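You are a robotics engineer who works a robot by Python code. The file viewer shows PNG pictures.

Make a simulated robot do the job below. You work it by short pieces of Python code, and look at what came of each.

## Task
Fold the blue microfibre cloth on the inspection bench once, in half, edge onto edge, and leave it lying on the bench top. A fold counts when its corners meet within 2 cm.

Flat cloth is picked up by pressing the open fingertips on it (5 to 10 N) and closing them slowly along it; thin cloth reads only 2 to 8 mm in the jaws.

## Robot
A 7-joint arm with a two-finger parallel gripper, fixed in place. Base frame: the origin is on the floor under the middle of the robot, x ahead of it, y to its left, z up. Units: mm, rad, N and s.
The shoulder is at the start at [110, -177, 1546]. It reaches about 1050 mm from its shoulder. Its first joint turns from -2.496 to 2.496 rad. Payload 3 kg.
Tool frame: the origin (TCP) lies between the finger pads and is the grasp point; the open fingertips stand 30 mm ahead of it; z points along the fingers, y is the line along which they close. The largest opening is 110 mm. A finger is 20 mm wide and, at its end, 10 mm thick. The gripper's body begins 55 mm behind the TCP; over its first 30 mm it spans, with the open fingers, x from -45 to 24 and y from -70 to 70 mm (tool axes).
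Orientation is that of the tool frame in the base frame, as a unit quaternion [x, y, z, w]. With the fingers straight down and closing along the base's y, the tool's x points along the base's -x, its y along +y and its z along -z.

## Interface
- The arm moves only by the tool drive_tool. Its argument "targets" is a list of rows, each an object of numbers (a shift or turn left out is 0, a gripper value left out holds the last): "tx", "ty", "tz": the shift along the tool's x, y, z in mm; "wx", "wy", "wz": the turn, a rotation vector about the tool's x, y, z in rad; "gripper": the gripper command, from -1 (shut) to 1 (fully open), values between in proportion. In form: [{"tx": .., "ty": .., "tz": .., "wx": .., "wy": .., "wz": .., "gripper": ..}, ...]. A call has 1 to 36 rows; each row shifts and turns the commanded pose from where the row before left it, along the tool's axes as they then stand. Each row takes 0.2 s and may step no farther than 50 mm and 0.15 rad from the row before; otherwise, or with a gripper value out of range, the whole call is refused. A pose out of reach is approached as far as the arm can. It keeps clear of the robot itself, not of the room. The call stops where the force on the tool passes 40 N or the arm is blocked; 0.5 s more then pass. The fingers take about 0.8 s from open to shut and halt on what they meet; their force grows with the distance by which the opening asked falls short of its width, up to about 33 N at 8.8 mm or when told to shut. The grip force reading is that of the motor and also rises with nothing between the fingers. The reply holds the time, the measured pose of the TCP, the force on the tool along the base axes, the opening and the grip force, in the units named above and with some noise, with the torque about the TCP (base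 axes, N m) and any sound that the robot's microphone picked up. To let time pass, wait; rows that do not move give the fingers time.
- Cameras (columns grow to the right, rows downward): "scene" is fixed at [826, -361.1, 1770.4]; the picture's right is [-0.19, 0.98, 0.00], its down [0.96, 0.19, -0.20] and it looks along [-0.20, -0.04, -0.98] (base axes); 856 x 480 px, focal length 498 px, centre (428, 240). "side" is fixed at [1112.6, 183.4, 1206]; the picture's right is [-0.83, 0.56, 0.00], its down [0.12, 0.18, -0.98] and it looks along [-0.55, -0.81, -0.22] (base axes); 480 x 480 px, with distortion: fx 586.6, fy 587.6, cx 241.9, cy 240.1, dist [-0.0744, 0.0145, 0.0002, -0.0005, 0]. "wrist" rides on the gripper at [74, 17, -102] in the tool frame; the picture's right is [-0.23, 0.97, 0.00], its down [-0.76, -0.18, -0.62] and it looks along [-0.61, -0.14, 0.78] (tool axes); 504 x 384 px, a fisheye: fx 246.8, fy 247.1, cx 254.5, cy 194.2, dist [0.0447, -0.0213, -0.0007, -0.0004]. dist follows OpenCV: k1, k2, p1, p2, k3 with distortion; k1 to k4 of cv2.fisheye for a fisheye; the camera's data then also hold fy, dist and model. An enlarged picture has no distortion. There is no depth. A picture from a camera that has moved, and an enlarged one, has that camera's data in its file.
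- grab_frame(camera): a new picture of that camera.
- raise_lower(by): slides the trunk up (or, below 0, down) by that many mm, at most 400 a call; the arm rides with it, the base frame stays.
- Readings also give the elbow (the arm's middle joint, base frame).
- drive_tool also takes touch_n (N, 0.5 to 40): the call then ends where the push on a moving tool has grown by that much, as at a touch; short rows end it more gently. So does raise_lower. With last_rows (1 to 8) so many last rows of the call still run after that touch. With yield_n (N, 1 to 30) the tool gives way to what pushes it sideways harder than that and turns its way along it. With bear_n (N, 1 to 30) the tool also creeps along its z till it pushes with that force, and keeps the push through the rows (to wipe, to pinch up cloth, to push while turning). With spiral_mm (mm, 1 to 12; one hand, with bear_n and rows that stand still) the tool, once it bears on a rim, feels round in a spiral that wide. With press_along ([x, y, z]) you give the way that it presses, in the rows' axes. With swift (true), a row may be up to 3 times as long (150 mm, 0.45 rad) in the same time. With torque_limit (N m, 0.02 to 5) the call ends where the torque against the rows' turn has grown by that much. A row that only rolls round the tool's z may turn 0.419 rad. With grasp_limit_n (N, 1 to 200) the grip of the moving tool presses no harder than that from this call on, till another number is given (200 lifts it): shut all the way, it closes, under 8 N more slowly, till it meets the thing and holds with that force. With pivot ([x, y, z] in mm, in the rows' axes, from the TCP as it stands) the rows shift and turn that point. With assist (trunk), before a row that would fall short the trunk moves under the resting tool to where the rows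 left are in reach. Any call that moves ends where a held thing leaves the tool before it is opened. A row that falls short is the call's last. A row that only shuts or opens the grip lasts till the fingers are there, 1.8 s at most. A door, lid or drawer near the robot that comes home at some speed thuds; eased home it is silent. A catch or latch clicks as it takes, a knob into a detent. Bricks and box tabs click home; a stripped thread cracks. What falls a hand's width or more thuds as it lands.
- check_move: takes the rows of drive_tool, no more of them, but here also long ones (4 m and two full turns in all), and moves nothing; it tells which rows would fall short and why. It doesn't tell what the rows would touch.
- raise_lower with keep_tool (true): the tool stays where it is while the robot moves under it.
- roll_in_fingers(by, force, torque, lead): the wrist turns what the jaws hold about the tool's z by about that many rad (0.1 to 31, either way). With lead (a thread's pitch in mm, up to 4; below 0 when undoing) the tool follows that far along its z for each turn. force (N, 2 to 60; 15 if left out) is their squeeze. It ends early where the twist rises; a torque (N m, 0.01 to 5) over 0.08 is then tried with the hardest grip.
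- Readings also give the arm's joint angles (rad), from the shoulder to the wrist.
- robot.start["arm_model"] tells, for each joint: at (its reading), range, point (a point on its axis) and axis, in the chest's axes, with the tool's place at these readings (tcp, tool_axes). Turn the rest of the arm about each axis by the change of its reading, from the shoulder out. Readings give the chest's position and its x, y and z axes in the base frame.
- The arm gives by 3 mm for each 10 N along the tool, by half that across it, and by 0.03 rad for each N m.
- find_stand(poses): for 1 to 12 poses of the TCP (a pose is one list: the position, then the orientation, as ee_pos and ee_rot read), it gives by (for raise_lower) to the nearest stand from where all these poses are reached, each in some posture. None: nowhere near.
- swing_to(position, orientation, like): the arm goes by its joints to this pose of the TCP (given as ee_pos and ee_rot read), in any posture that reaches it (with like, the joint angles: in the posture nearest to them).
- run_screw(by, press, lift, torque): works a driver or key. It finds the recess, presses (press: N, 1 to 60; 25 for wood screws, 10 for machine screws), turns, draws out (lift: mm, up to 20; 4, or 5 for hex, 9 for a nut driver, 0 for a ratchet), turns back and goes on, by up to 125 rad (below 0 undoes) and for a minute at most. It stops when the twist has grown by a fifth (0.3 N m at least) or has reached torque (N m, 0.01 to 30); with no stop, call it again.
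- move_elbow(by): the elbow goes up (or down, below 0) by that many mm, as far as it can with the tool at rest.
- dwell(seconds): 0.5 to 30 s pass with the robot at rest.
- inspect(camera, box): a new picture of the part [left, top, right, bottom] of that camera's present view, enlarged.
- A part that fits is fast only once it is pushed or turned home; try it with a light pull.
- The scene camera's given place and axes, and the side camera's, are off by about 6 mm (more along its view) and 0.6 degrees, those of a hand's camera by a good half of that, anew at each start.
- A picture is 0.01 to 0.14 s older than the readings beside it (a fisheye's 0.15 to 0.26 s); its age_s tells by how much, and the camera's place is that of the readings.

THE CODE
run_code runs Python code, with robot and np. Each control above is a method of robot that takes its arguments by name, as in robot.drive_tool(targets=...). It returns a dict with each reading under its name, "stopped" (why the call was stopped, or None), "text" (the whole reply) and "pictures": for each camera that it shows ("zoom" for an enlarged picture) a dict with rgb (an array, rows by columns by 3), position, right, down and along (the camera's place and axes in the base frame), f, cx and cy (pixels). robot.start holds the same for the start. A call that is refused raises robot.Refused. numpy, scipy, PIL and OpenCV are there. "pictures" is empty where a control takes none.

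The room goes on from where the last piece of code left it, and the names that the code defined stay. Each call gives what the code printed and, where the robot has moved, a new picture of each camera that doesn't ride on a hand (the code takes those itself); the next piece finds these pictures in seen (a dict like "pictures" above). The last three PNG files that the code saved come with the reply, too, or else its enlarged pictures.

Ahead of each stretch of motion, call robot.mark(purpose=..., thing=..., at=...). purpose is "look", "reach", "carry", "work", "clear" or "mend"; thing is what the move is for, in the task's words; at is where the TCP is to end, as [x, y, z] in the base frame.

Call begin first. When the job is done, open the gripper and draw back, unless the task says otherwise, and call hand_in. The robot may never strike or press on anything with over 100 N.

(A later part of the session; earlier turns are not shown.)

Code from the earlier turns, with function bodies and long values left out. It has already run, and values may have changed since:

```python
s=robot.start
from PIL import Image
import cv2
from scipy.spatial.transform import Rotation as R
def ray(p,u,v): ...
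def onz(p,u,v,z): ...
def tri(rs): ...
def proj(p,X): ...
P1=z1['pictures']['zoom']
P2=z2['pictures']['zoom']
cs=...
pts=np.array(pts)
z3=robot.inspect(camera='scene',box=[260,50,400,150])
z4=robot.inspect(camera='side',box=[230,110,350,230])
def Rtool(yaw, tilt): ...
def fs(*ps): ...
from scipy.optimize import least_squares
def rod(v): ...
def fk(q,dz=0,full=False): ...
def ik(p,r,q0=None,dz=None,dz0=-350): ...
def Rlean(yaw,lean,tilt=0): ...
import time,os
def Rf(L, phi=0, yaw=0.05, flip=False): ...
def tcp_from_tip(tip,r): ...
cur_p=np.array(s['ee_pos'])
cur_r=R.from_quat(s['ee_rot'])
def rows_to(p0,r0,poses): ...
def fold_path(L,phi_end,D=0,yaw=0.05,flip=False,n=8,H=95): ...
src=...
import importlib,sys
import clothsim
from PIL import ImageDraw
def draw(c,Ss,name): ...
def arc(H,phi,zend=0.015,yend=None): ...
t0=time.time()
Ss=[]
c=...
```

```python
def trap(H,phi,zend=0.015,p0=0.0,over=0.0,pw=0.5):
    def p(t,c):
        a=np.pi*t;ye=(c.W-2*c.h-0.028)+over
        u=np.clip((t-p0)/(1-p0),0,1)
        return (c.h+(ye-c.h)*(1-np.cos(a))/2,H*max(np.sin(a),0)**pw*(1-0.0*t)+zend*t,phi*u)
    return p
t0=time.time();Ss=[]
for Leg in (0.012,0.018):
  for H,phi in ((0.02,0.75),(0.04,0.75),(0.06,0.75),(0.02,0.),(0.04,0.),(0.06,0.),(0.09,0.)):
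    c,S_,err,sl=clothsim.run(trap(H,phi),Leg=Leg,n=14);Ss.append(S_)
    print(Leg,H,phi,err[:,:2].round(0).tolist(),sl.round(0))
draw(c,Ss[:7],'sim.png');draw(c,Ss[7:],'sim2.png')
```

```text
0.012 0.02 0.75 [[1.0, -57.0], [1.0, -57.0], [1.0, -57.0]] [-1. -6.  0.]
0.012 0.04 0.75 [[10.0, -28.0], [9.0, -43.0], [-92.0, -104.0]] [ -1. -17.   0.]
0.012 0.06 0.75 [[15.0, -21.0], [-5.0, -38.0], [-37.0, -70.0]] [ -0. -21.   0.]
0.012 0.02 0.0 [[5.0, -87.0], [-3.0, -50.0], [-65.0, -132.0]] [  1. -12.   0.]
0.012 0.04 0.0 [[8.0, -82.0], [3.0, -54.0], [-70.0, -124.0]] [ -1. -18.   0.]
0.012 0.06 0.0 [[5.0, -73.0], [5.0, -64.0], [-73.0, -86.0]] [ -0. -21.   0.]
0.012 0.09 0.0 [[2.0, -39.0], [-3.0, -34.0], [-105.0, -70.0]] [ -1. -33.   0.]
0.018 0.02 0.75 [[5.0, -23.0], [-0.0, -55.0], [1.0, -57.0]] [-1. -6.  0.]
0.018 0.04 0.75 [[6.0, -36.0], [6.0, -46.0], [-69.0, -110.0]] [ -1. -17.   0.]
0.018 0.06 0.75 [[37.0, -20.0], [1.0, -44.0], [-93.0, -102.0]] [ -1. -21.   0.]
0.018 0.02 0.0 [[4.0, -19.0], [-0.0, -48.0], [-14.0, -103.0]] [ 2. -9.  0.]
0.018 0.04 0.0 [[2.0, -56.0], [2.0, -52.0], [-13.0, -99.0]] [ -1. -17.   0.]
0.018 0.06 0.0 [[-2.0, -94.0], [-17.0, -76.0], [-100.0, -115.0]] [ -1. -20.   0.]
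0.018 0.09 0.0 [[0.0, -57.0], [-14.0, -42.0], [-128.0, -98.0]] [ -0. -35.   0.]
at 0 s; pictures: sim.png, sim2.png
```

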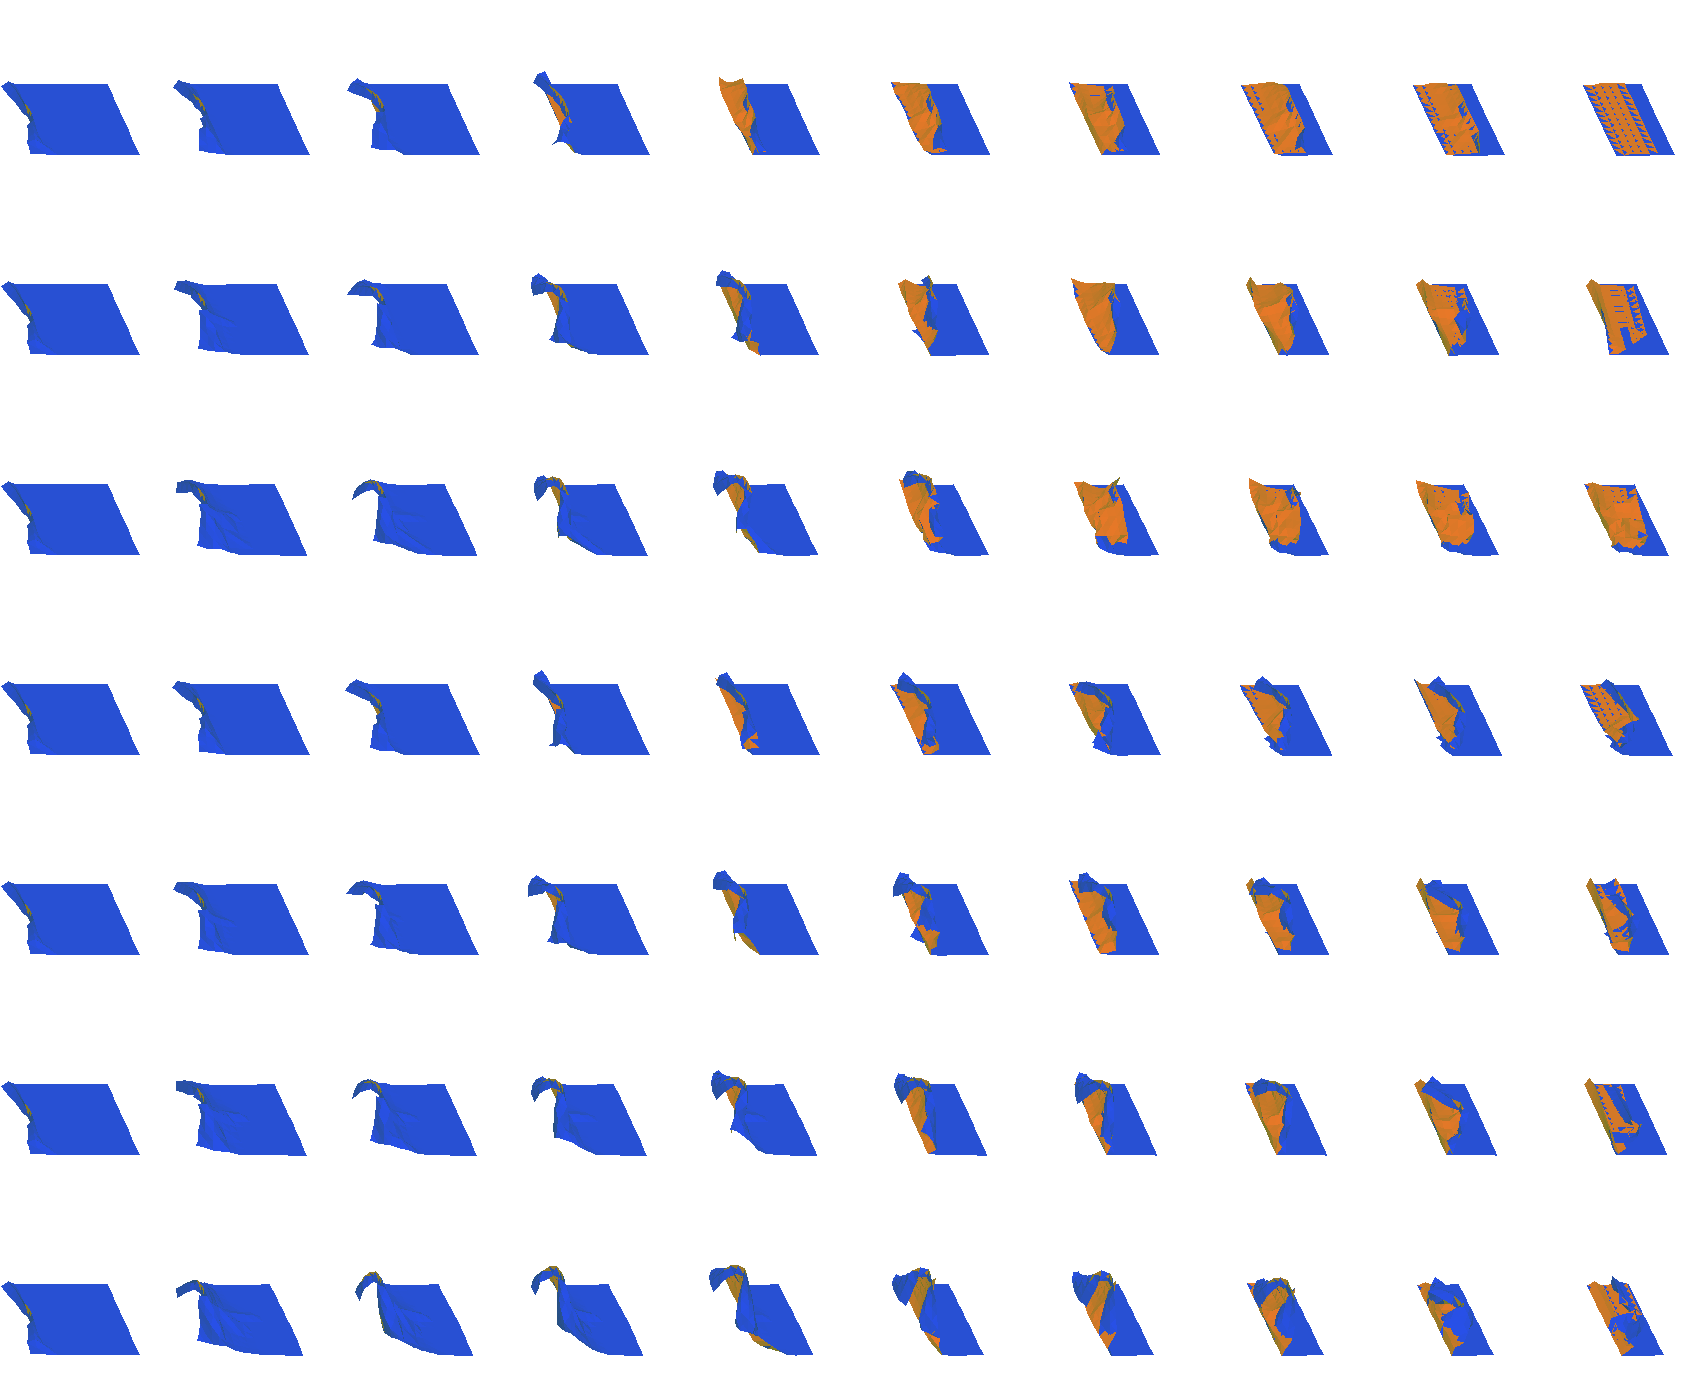

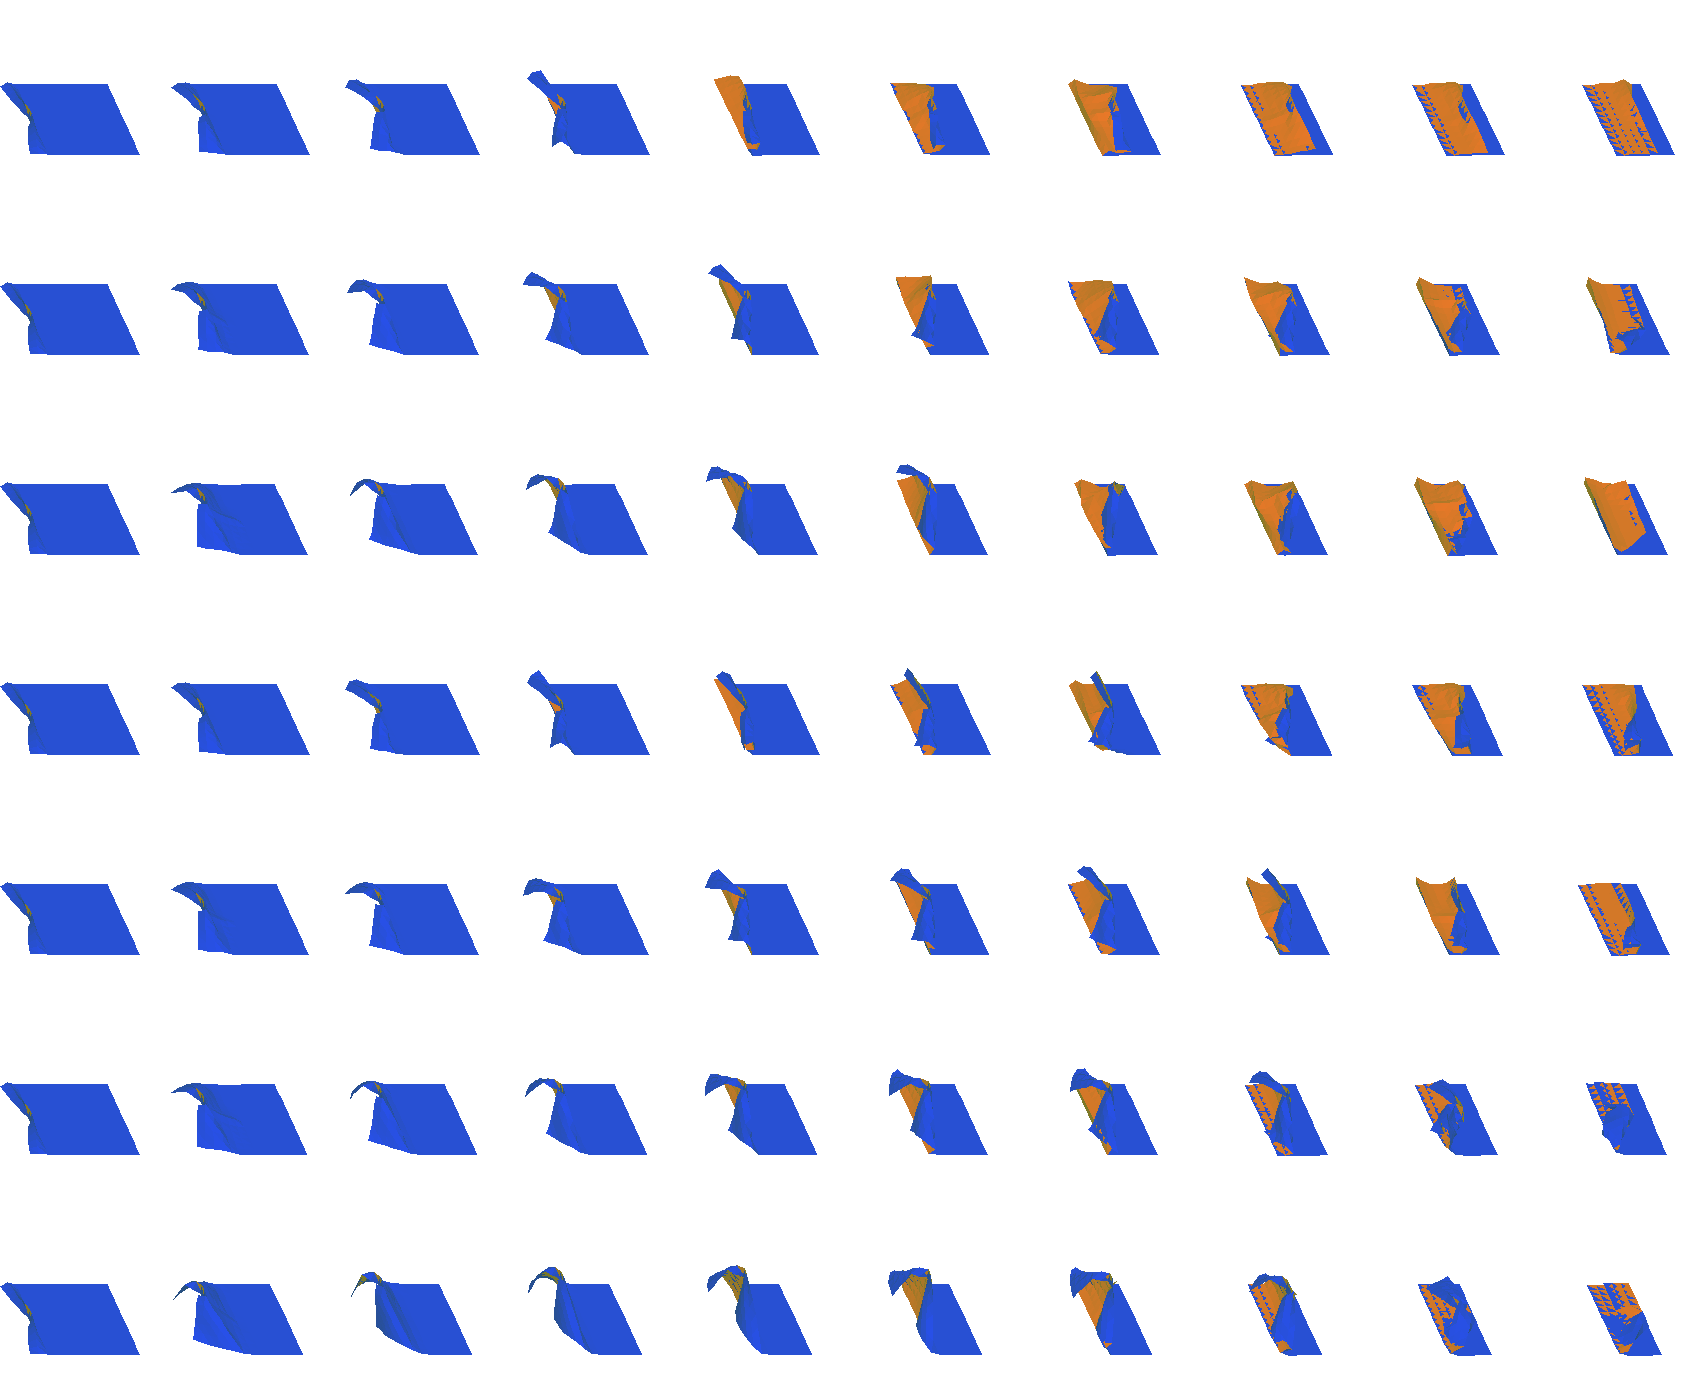

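```python
def zoom(cam,box,n=1):
    ps=[robot.inspect(camera=cam,box=box)['pictures']['zoom'] for _ in range(n)]
    p=dict(ps[0]);p['rgb']=np.mean([q['rgb'] for q in ps],0).astype(np.float32);return p
def bluemask(rgb):
    r=rgb.astype(np.float32)
    return ((r[...,2]-r[...,0]>35)&(r[...,2]-r[...,1]>0.22*r[...,2])).astype(np.uint8)
Z=zoom('scene',[250,245,440,425],4)
m=bluemask(Z['rgb']);cn=max(cv2.findContours(m,cv2.RETR_EXTERNAL,cv2.CHAIN_APPROX_NONE)[0],key=len)[:,0]
OUT0=np.array([onz(Z,u,v,911) for u,v in cn])
g=cv2.GaussianBlur(Z['rgb'].mean(2),(0,0),2.5);mu=np.median(g[m>0])
Image.fromarray(np.clip(128+(g-mu)*18,0,255).astype(np.uint8)).save('a.png')
Zs=zoom('side',[5,290,275,410],4);m2=bluemask(Zs['rgb'])
g=cv2.GaussianBlur(Zs['rgb'].mean(2),(0,0),1.2);mu=np.median(g[m2>0])
Image.fromarray(np.clip(128+(g-mu)*14,0,255).astype(np.uint8)).resize((960,960)).save('b.png')
ims=[zoom('side',b,2)['rgb'] for b in ([5,285,90,370],[90,270,175,355],[75,340,160,425],[150,320,235,405])]
Image.fromarray(np.vstack([np.hstack(ims[:2]),np.hstack(ims[2:])]).astype(np.uint8)).save('c.png')
for x in range(720,950,20):
    k=OUT0[np.abs(OUT0[:,0]-x)<1];print(x,k[:,1].min().round(1),k[:,1].max().round(1))
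```

```text
720 -622.3 -381.3
740 -621.1 -381.5
760 -620.2 -380.7
780 -620.9 -379.3
800 -622.2 -378.7
820 -623.7 -378.0
840 -624.5 -378.4
860 -624.1 -378.8
880 -622.1 -379.3
900 -620.0 -378.4
920 -617.1 -376.2
940 -614.9 -373.3
at 0 s; pictures: a.png, b.png, c.png
```

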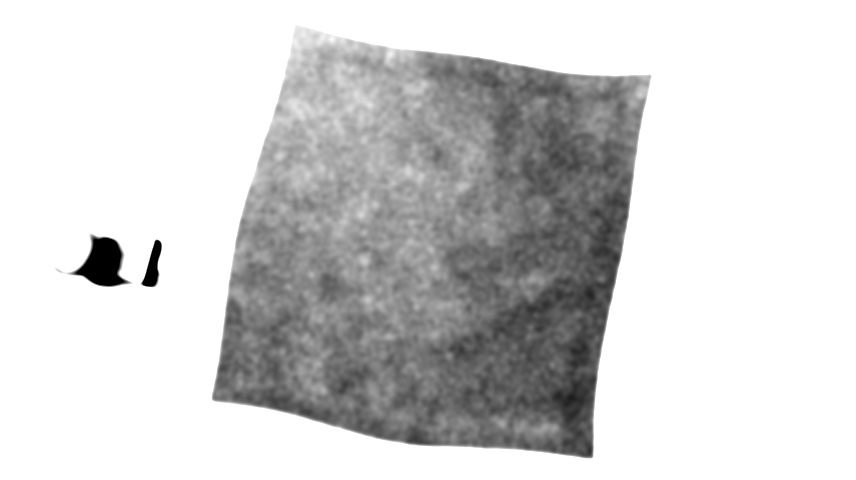

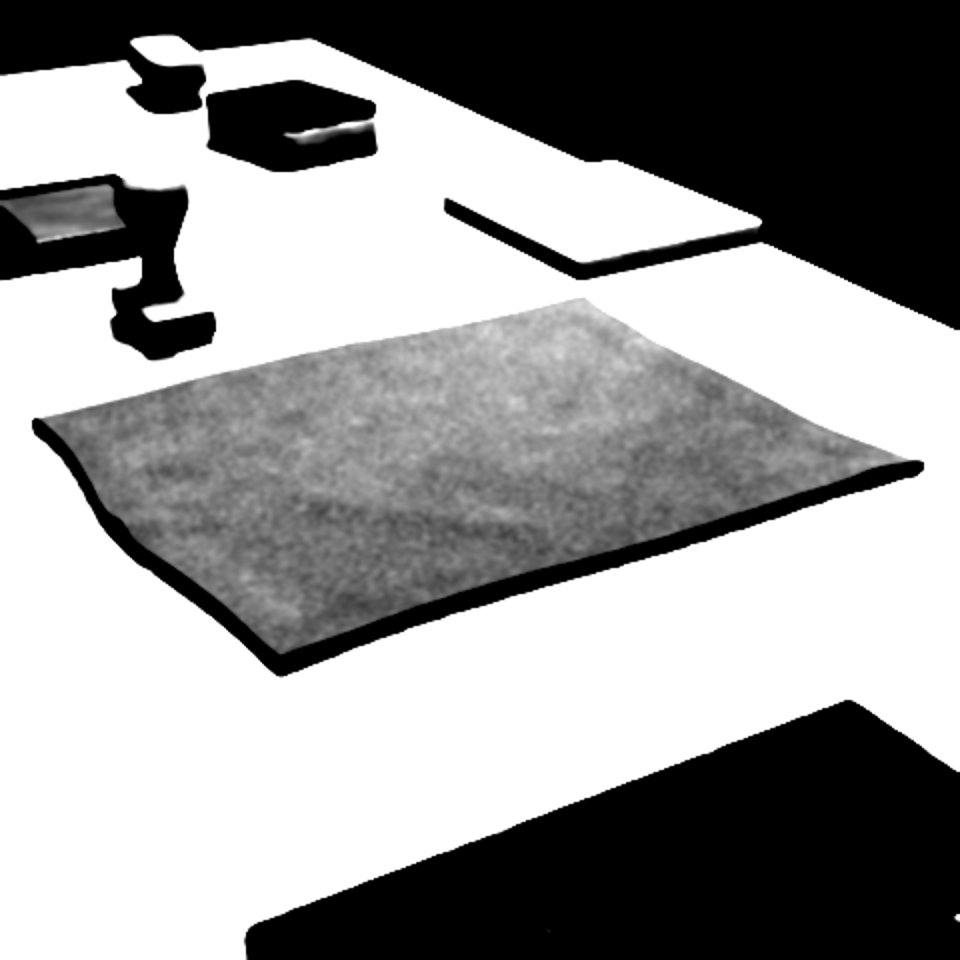

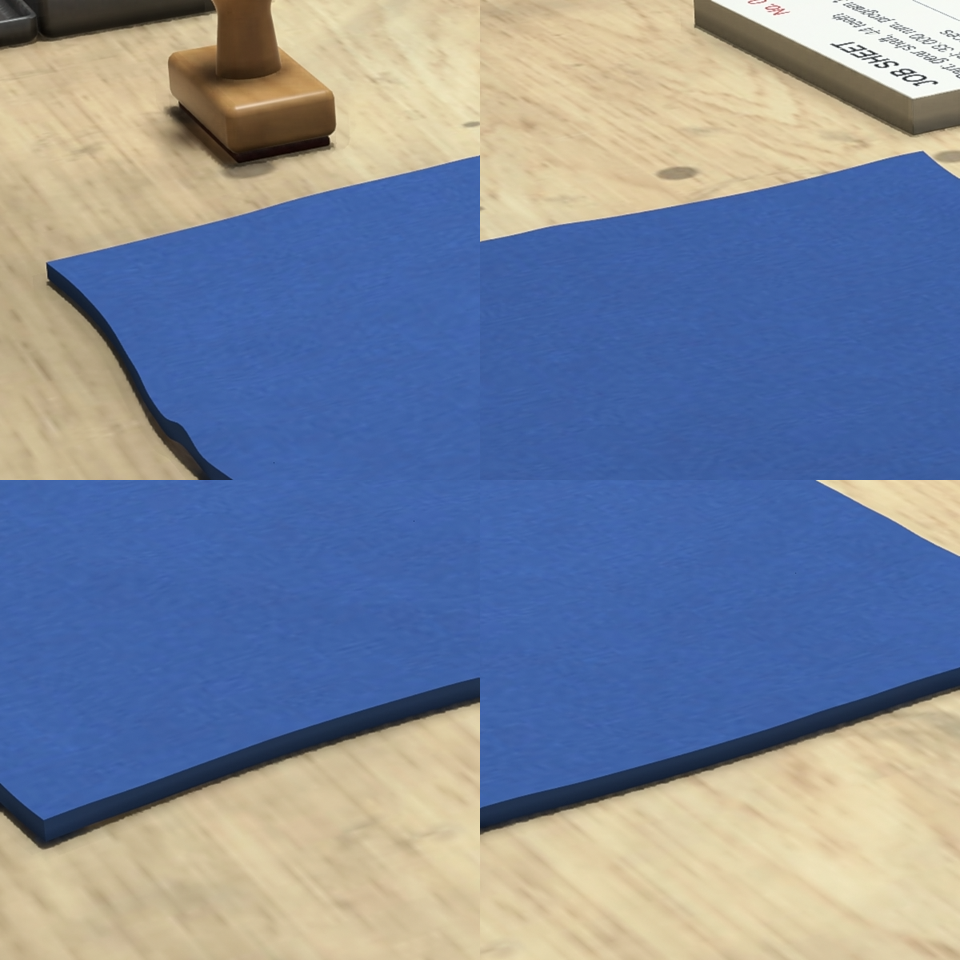

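```python
from scipy.spatial.transform import Slerp
def interp(p0,r0,p1,r1,n,g0=None,g1=None):
    sl=Slerp([0,1],R.concatenate([r0,r1]));out=[]
    for t in np.linspace(0,1,n+1)[1:]:
        u=t*t*(3-2*t)*0.7+0.3*t
        out.append((np.array(p0)+(np.array(p1)-p0)*u,sl(u),None if g1 is None else g0+(g1-g0)*t))
    return out
for L in (0.62,0.66,0.70):
  for D in (180,220,260,300):
    r=Rf(L)
    hov=tcp_from_tip([826,-604,955+D],r)
    pre=interp(cur_p,cur_r,hov,r,12)
    c=robot.check_move(targets=rows_to(cur_p,cur_r,pre+[(tcp_from_tip([830,-612,898+D],r),r)]+fold_path(L,1.1,D,H=30)))
    print(L,D,c['text'][:150])
```

```text
0.62 180 would fall short: row 11, 12, 13, 14 (row 11: the arm can't take that pose from this posture; short by 10.0 mm and 0.017 rad; another posture of the a
0.62 220 would fall short: row 11, 12, 13, 14 (row 11: the arm can't take that pose from this posture; short by 4.0 mm and 0.0 rad; another posture of the arm 
0.62 260 would fall short: row 12, 13, 14 (row 12: the arm can't take that pose from this posture; short by 16.0 mm and 0.035 rad; another posture of the arm r
0.62 300 would fall short: row 11, 12, 13, 14 (row 11: the arm can't take that pose from this posture; short by 7.0 mm and 0.017 rad; another posture of the ar
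0.66 180 would fall short: row 12, 13, 14 (row 12: the arm can't take that pose from this posture; short by 12.0 mm and 0.017 rad; another posture of the arm r
0.66 220 would fall short: row 12, 13, 14 (row 12: the arm can't take that pose from this posture; short by 6.0 mm and 0.017 rad; another posture of the arm re
0.66 260 would fall short: row 12, 13, 14 (row 12: the arm can't take that pose from this posture; short by 5.0 mm and 0.0 rad; another posture of the arm reac
0.66 300 would fall short: row 12, 13, 14 (row 12: the arm can't take that pose from this posture; short by 8.0 mm and 0.017 rad; another posture of the arm re
0.7 180 would fall short: row 13, 14, 18, 19, 20, 21, 22 (row 13: the arm can't take that pose from this posture; short by 57.0 mm and 0.0 rad; another postur
0.7 220 would fall short: row 13, 14 (row 13: the arm can't take that pose from this posture; short by 38.0 mm and 0.0 rad; another posture of the arm reaches
0.7 260 would fall short: row 13 (row 13: the arm can't take that pose from this posture; short by 27.0 mm and 0.0 rad; another posture of the arm reaches the
0.7 300 would fall short: row 13 (row 13: the arm can't take that pose from this posture; short by 19.0 mm and 0.0 rad; another posture of the arm reaches the
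at 0 s; pictures: scene, side
```

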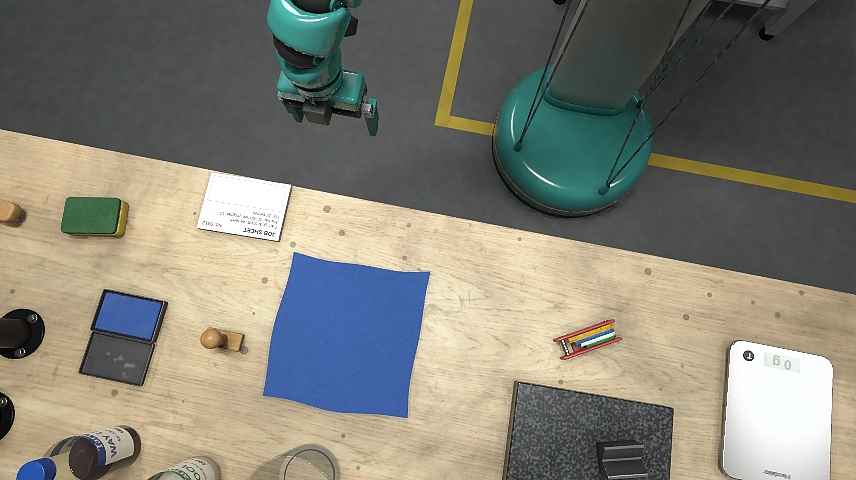

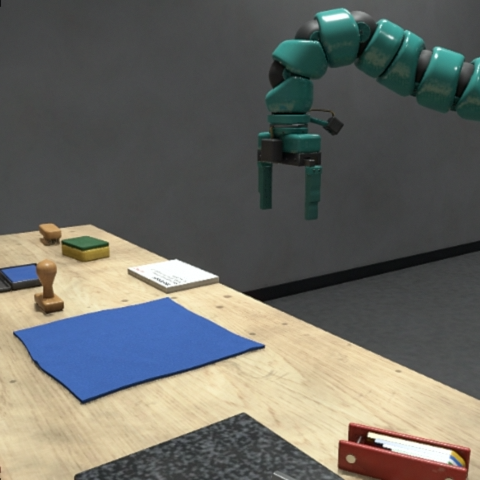

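```python
for L in (0.74,0.77,0.80):
  for D in (240,280,320):
    r=Rf(L)
    hov=tcp_from_tip([826,-604,955+D],r)
    pre=interp(cur_p,cur_r,hov,r,12)
    c=robot.check_move(targets=rows_to(cur_p,cur_r,pre+[(tcp_from_tip([830,-612,898+D],r),r)]+fold_path(L,1.1,D,H=30)))
    print(L,D,c['text'][:150])
```

```text
0.74 240 would fall short: row 13 (row 13: the arm can't take that pose from this posture; short by 10.0 mm and 0.0 rad; another posture of the arm reaches the
0.74 280 every row is in reach
0.74 320 every row is in reach
0.77 240 every row is in reach
0.77 280 every row is in reach
0.77 320 every row is in reach
0.8 240 every row is in reach
0.8 280 every row is in reach
0.8 320 every row is in reach
at 0 s; pictures: scene, side
```

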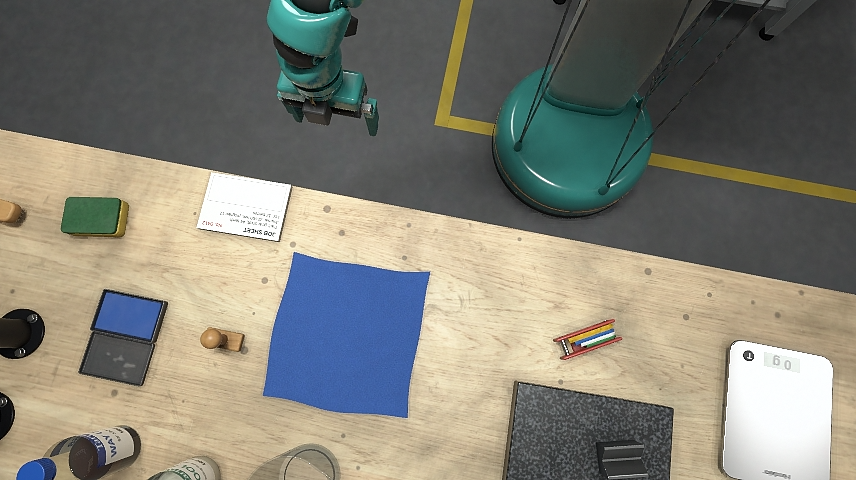

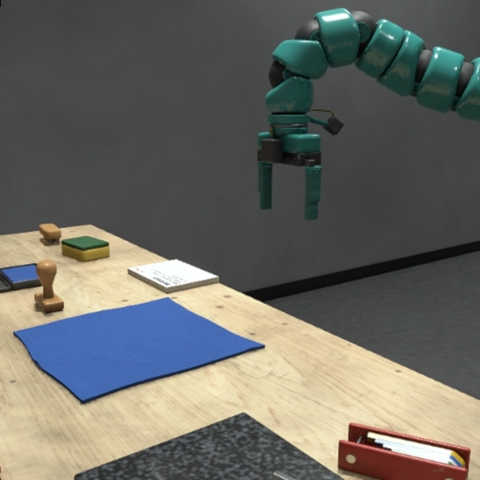

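```python
L=0.76;D=290
r=Rf(L)
robot.mark(purpose='reach',thing='blue microfibre cloth',at=[float(v) for v in tcp_from_tip([826,-604,914],r)])
hov=tcp_from_tip([826,-604,955+D],r)
o=robot.drive_tool(targets=rows_to(cur_p,cur_r,interp(cur_p,cur_r,hov,r,12,1,-0.2)))
print(o['text']);print(hov,r.as_quat())
o1=o
W1=robot.grab_frame(camera='wrist')['pictures']['wrist']
Image.fromarray(W1['rgb']).resize((1008,768)).save('c.png')
```

```text
time_s: 3.8
ee_pos: [804.1, -604.8, 1265.8]
ee_rot: [-0.022, 0.929, 0.007, 0.369]
ft_force: [-0.2, -0.7, -0.6]
torque: [-0.02, 0.02, -0.01]
opening: 43.9
finger_force: 0.0
joint angles: [0.346, 0.539, 0.25, 0.061, 0.555, -0.454, -0.878]
elbow: [482.9, -458.7, 1414.7]
joints allow a turn about the tool's z of: [4.014, -2.269]
trunk travel left (down, up): [-853.0, 37.0]
chest position: [4.7, -3.7, 1460.8]
chest axes: [[1.0, -0.0001, -0.0021], [0.0001, 1.0, 0.0028], [0.0021, -0.0028, 1.0]]
[ 805.36 -605.03 1266.75] [-0.02  0.93  0.01  0.37]
at 4 s; pictures: scene, side, c.png
```

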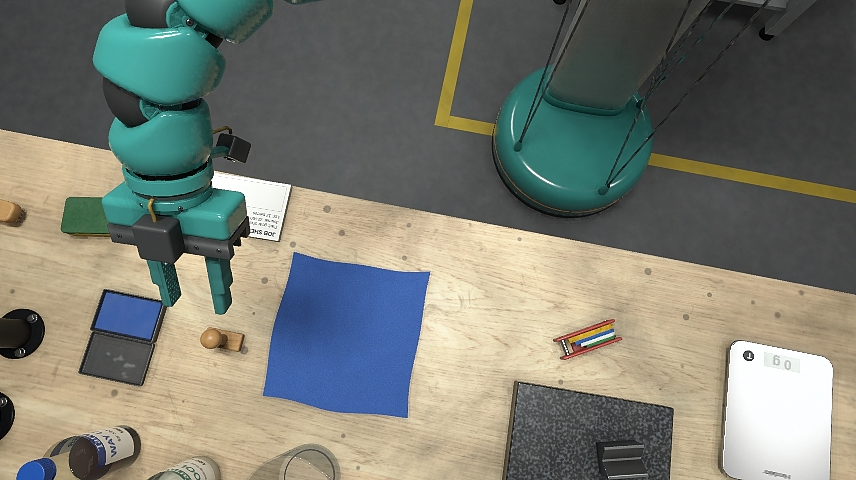

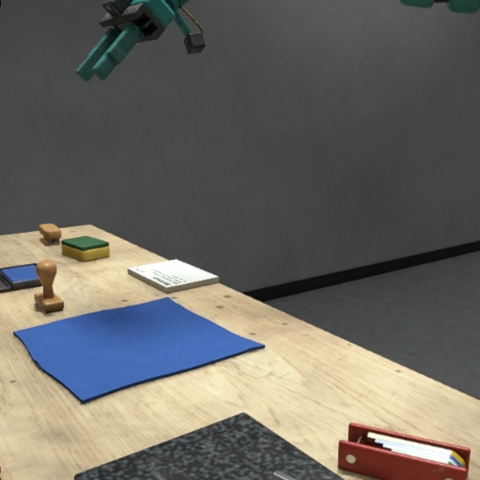

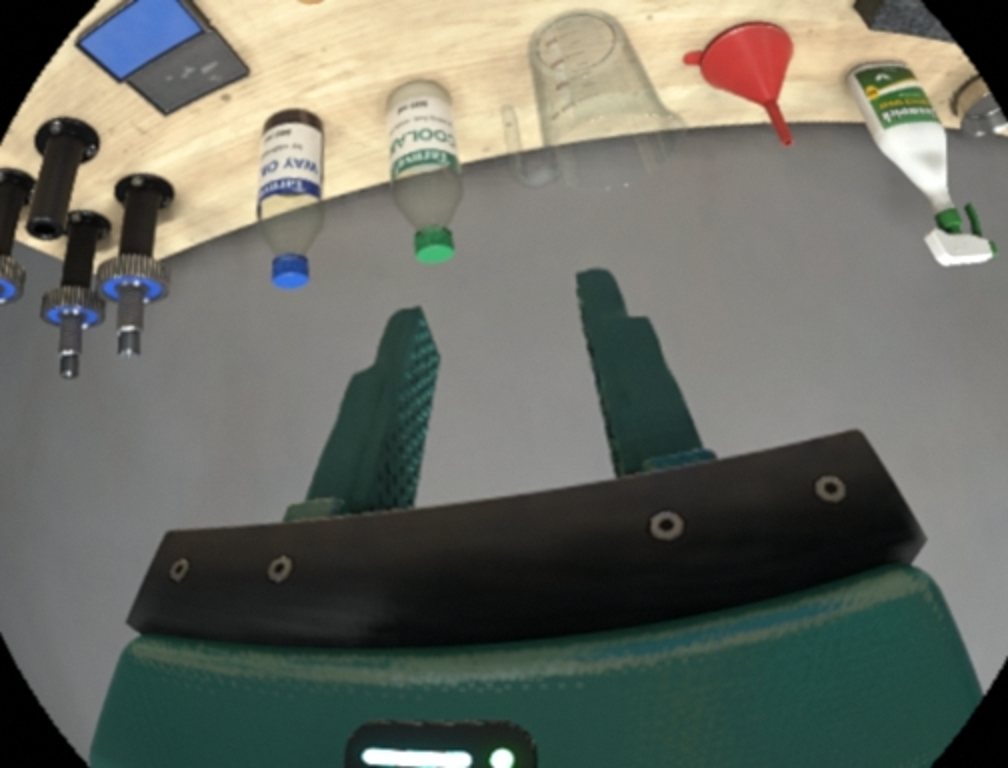

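```python
C1s=zoom('scene',[130,240,270,330]);C1d=zoom('side',[60,10,150,100])
o=robot.raise_lower(by=-290)
print(o['text']);o2=o
W2=robot.grab_frame(camera='wrist')['pictures']['wrist']
C2s=zoom('scene',[200,260,360,350]);C2d=zoom('side',[40,225,160,345])
def tipcorners(o,op=None):
    p=np.array(o['ee_pos']);r=R.from_quat(o['ee_rot']);op=o['opening'] if op is None else op
    return np.array([p+r.apply([x,sg*(op/2+y),30]) for sg in(-1,1) for x,y in((-10,0),(10,0),(10,10),(-10,10))])
def over(P,X,col=(255,0,0),sc=1):
    im=Image.fromarray(np.clip(P['rgb'],0,255).astype(np.uint8));im=im.resize((im.width*sc,im.height*sc),Image.BICUBIC);d=ImageDraw.Draw(im)
    for u,v in (proj(P,X)+0.5)*sc:d.ellipse([u-2,v-2,u+2,v+2],fill=col)
    return im
def cat(ims,name):
    im=Image.new('RGB',(sum(i.width for i in ims),max(i.height for i in ims)));x=0
    for i in ims:im.paste(i,(x,0));x+=i.width
    im.save(name)
cat([over(C1s,tipcorners(o1)),over(C1d,tipcorners(o1))],'a.png')
cat([over(C2s,tipcorners(o2)),over(C2d,tipcorners(o2))],'b.png')
over(W2,np.vstack([tipcorners(o2),OUT0[::25]]),sc=2).save('c.png')
```

```text
time_s: 7.6
ee_pos: [803.8, -603.4, 978.5]
ee_rot: [-0.022, 0.929, 0.007, 0.369]
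ft_force: [0.1, 0.4, 0.1]
torque: [-0.02, 0.01, 0.02]
opening: 43.9
finger_force: 0.0
joint angles: [0.347, 0.546, 0.248, 0.056, 0.546, -0.452, -0.88]
elbow: [480.8, -460.1, 1128.7]
trunk travel left (down, up): [-563.0, 327.0]
chest position: [0.8, -3.8, 1166.1]
chest axes: [[1.0, 0.0, -0.0021], [0.0, 1.0, 0.0027], [0.0021, -0.0027, 1.0]]
at 8 s; pictures: scene, side, a.png, b.png, c.png
```

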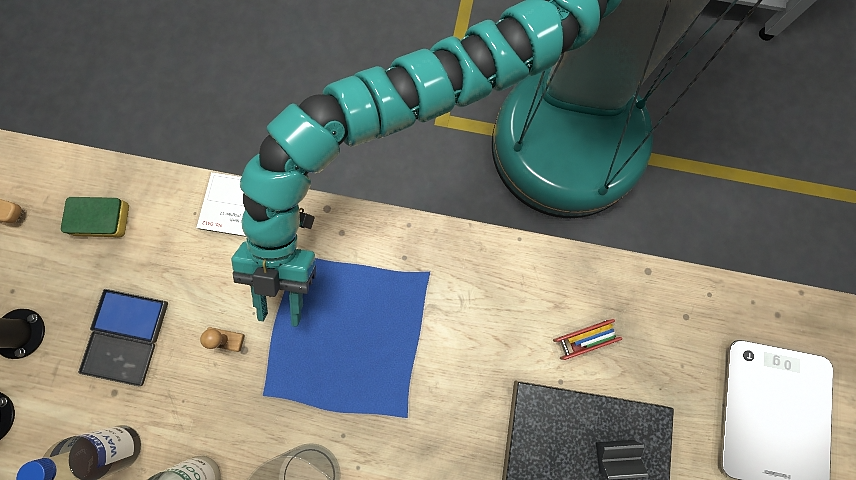

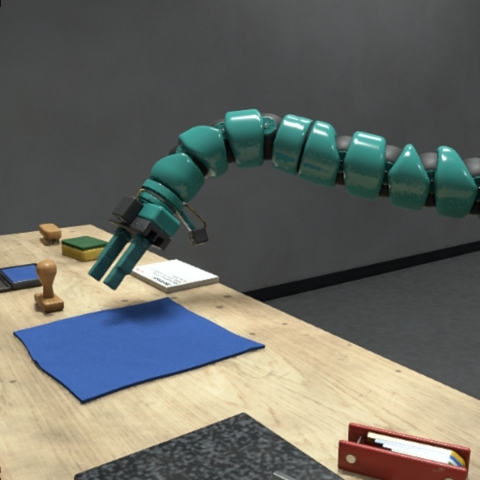

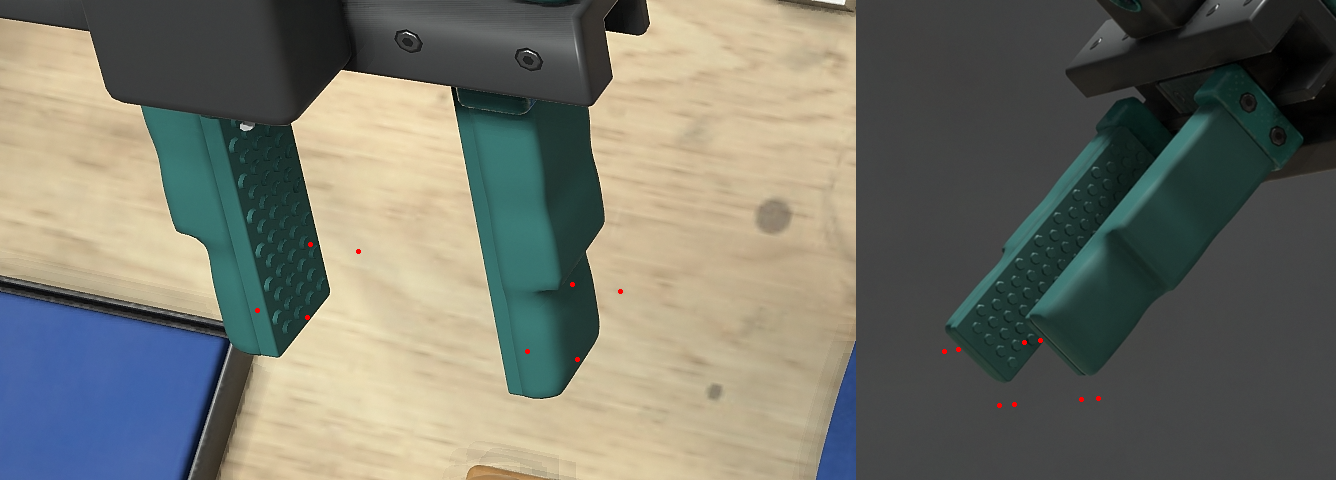

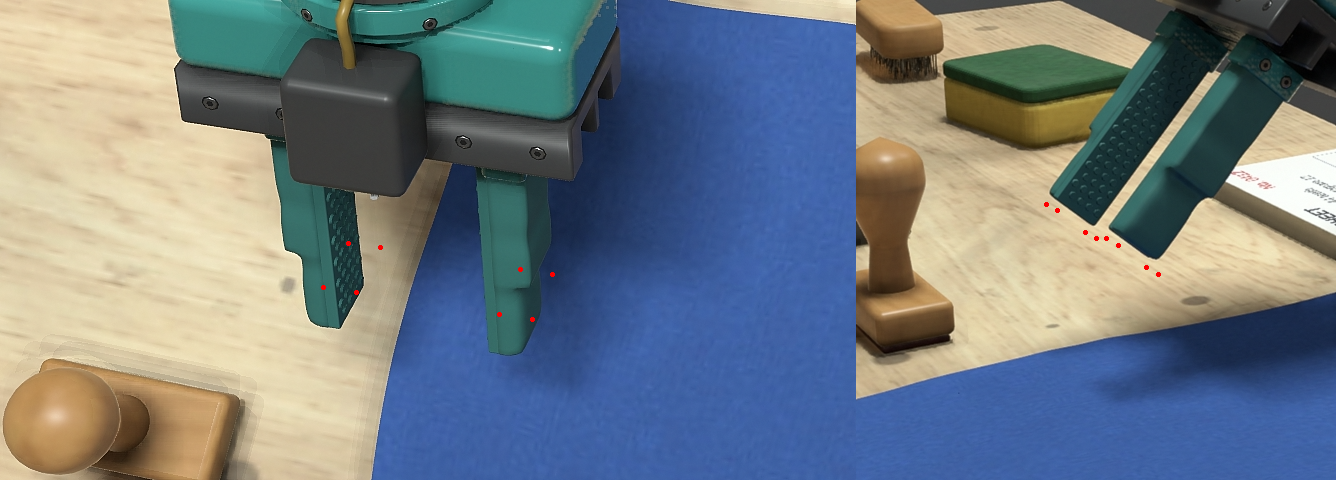

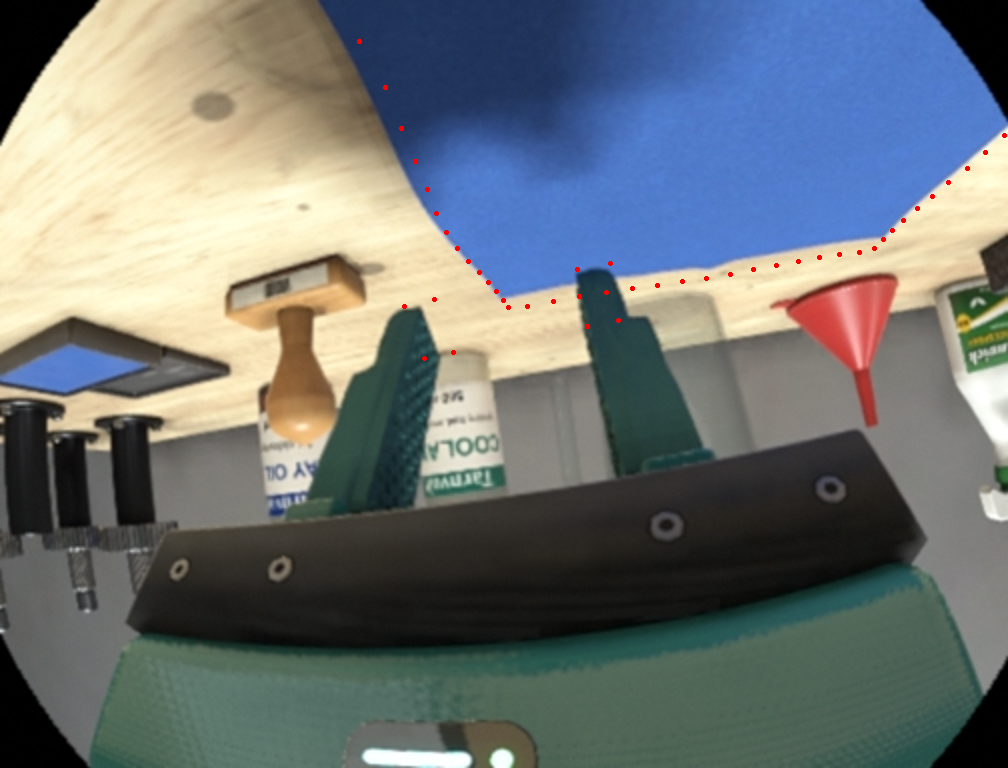

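```python
def adj(P,v):
    Q=dict(P);r=R.from_rotvec(v[3:6]);Q['position']=P['position']+v[:3]
    for k in('right','down','along'):Q[k]=r.apply(P[k])
    return Q
Z3=z3['pictures']['zoom'];Z4=z4['pictures']['zoom']
t0_,t1_,t2_=tipcorners(s),tipcorners(o1),tipcorners(o2)
known=[(0,C1s,t1_[0],(279,357)),(0,C1s,t1_[1],(330,293)),(0,C1s,t1_[4],(509,393)),
(1,C1d,t1_[0],(89,328)),(1,C1d,t1_[1],(152,383)),(1,C1d,t1_[4],(170,317)),
(0,C2s,t2_[0],(340,328)),(0,C2s,t2_[1],(364,289)),(0,C2s,t2_[4],(489,351)),
(1,C2d,t2_[0],(194,193)),(1,C2d,t2_[1],(241,226)),(1,C2d,t2_[4],(253,228)),
(0,Z3,t0_[0],(292,348)),(0,Z3,t0_[4],(617,410)),(1,Z4,t0_[0],(131,398)),(1,Z4,t0_[1],(165,394)),(1,Z4,t0_[4],(297,437)),
(2,W2,t2_[1],(209.2,153.2)),(2,W2,t2_[0],(220.2,177.2)),(2,W2,t2_[5],(287.7,136.2))]
free=[]
for i,(k,(a,b)) in enumerate(cs.items()): free+=[(0,P1,i,a),(1,P2,i,b)]
free+=[(2,W2,3,(254.2,148.2)),(2,W2,2,(437.7,117.2)),(0,P1,4,(233,115)),(1,C2d,4,(340,300)),(2,W2,4,(106.2,52.7)),(0,P1,5,(208,191)),(1,C2d,5,(196,326)),(2,W2,5,(151.2,103.2))]
def res(x):
    V=x[:18].reshape(3,6);zb=x[18];XY=x[19:].reshape(6,2);out=[]
    for c,P,X,uv in known+[(c,P,np.r_[XY[i],zb+(4 if i<4 else 0)],uv) for c,P,i,uv in free]:
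        o_,d=ray(adj(P,V[c]),*uv);e=X-o_;out+=list((e-d*(e@d))/0.8)
    for c,sg in enumerate((1,1,0.55)):out+=list(V[c,:3]/(5*sg))+list(V[c,3:]/(0.008*sg))
    return np.array(out)
x0=np.r_[np.zeros(18),905,pts[:,:2].ravel(),onz(P1,233,115,905)[:2],onz(P1,208,191,905)[:2]]
sol=least_squares(res,x0,x_scale='jac');V=sol.x[:18].reshape(3,6);ZB=sol.x[18];CORN=sol.x[19:27].reshape(4,2)
print(V[:,:3],V[:,3:]*57.3,ZB,CORN,np.abs(sol.fun).max(),sol.fun.std())
print([np.linalg.norm(CORN[i]-CORN[(i+1)%4]).round(1) for i in range(4)])
Za=adj(Z,V[0]);OUT0=np.array([onz(Za,u,v,ZB+4) for u,v in cn])
for x in range(720,950,20):
    k=OUT0[np.abs(OUT0[:,0]-x)<1]
    if len(k):print(x,k[:,1].min().round(1),k[:,1].max().round(1))
k=OUT0[np.abs(OUT0[:,1]+600)<1];print(k[:,0].min(),k[:,0].max())
over(adj(W2,V[2]),np.vstack([tipcorners(o2),OUT0[::25]]),sc=2).save('c.png')
```

```text
[[-3.01 -0.25 -5.25]
 [ 2.13 -4.35 -3.83]
 [ 3.64  2.38 -2.12]] [[-0.01  0.67  0.13]
 [ 0.06 -0.13 -0.29]
 [ 0.2   0.13  0.07]] 900.6126963876352 [[ 704.97 -623.82]
 [ 692.94 -380.89]
 [ 938.48 -371.44]
 [ 950.47 -610.37]] 2.7813746972201514 0.8303632565020357
[np.float64(243.2), np.float64(245.7), np.float64(239.2), np.float64(245.9)]
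720 -622.7 -382.3
740 -621.7 -381.6
760 -621.6 -380.6
780 -622.5 -379.2
800 -623.9 -378.4
820 -624.8 -378.4
840 -625.0 -378.9
860 -623.7 -379.3
880 -621.2 -378.9
900 -618.3 -377.3
920 -615.8 -374.2
940 -613.8 -389.9
706.8512965584896 949.0934331126623
at 8 s; pictures: c.png
```

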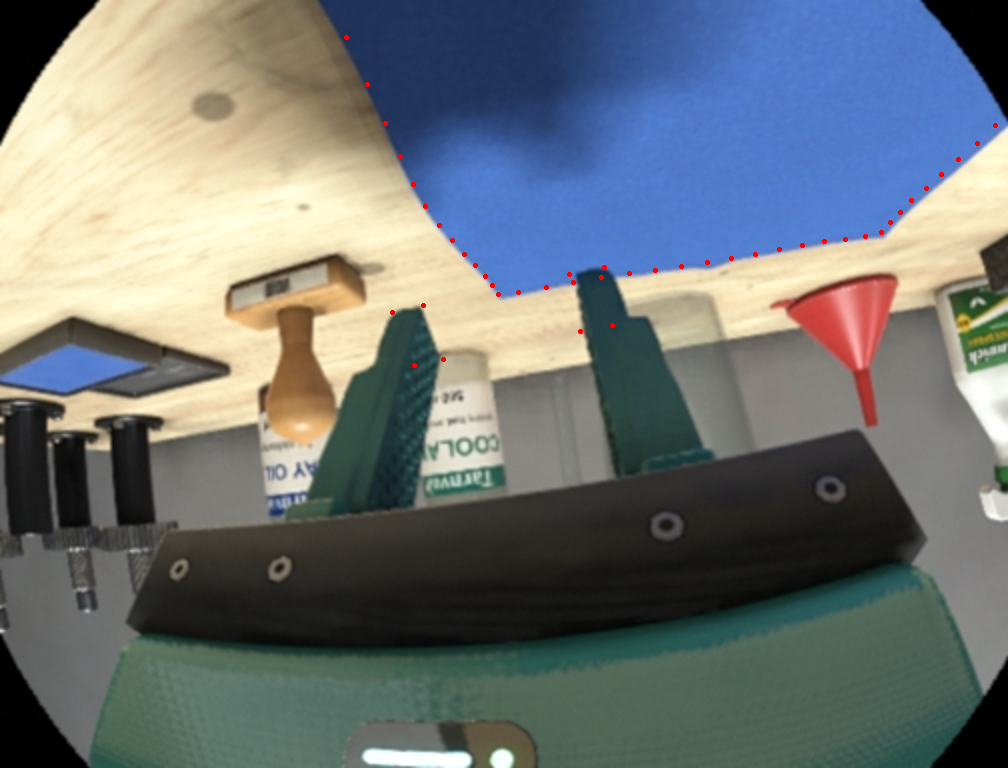

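```python
def pose(o):return np.array(o['ee_pos'],float),R.from_quat(o['ee_rot'])
def tip(o):
    p,r=pose(o);return p+r.apply([0,0,30])
def look(name_extra=''):
    Ws=robot.grab_frame(camera='wrist')['pictures']['wrist']
    A=adj(zoom('scene',[215,235,465,435]),V[0]);B=adj(zoom('side',[0,180,280,420]),V[1])
    return A,B,adj(Ws,V[2])
def im(P,sc=1):
    i=Image.fromarray(np.clip(P['rgb'],0,255).astype(np.uint8));return i.resize((int(i.width*sc),int(i.height*sc)),Image.BICUBIC)
rg=Rf(L,-0.04)
p,r=pose(o)
near=tcp_from_tip([835,-606,917.5],rg);deep=tcp_from_tip([835,-606,904],rg)
c=robot.check_move(targets=rows_to(p,r,[(near,rg),(deep,rg)]));print(c['text'])
if c['text'].startswith('every'):
    o=robot.drive_tool(targets=rows_to(p,r,interp(p,r,near,rg,4)));print(tip(o),o['stopped'],o['ft_force'])
    p,r=pose(o)
    o=robot.drive_tool(targets=rows_to(p,r,[(p+(deep-p)*k/6,rg) for k in range(1,7)]),touch_n=3)
    print(o['text'],tip(o));print(tipcorners(o))
    A,B,Wc=look()
    im(adj(zoom('scene',[220,270,360,360]),V[0])).save('a.png');im(zoom('side',[50,260,150,360])).save('b.png');im(Wc,2).save('c.png')
```

```text
every row is in reach
[ 834.04 -605.5   914.51] None [-1.3, 0.6, 1.3]
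time_s: 10.3
ee_pos: [814.0, -607.6, 936.1]
ee_rot: [-0.015, 0.929, 0.025, 0.369]
ft_force: [0.8, -0.7, -0.8]
torque: [0.03, -0.02, -0.04]
opening: 43.9
finger_force: 0.1
joint angles: [0.644, 0.532, 0.047, 0.037, 0.564, -0.408, -0.826]
elbow: [475.8, -488.2, 1102.7]
out of reach, approached as far as the arm can: row 1 (row 1: the arm can't take that pose from this posture; short by 3.0 mm and 0.017 rad)
joints allow a turn about the tool's z of: [3.84, -2.094]
trunk travel left (down, up): [-563.0, 327.0]
chest position: [0.7, -4.1, 1166.1]
chest axes: [[1.0, -0.0002, -0.0021], [0.0002, 1.0, 0.0029], [0.0021, -0.0029, 1.0]] [ 834.54 -605.87  914.31]
[[ 842.83 -627.69  920.39]
 [ 828.29 -627.88  906.67]
 [ 828.75 -637.86  906.31]
 [ 843.3  -637.68  920.04]
 [ 840.8  -583.87  921.95]
 [ 826.26 -584.06  908.22]
 [ 825.79 -574.07  908.57]
 [ 840.34 -573.88  922.3 ]]
at 10 s; pictures: scene, side, a.png, b.png, c.png
```

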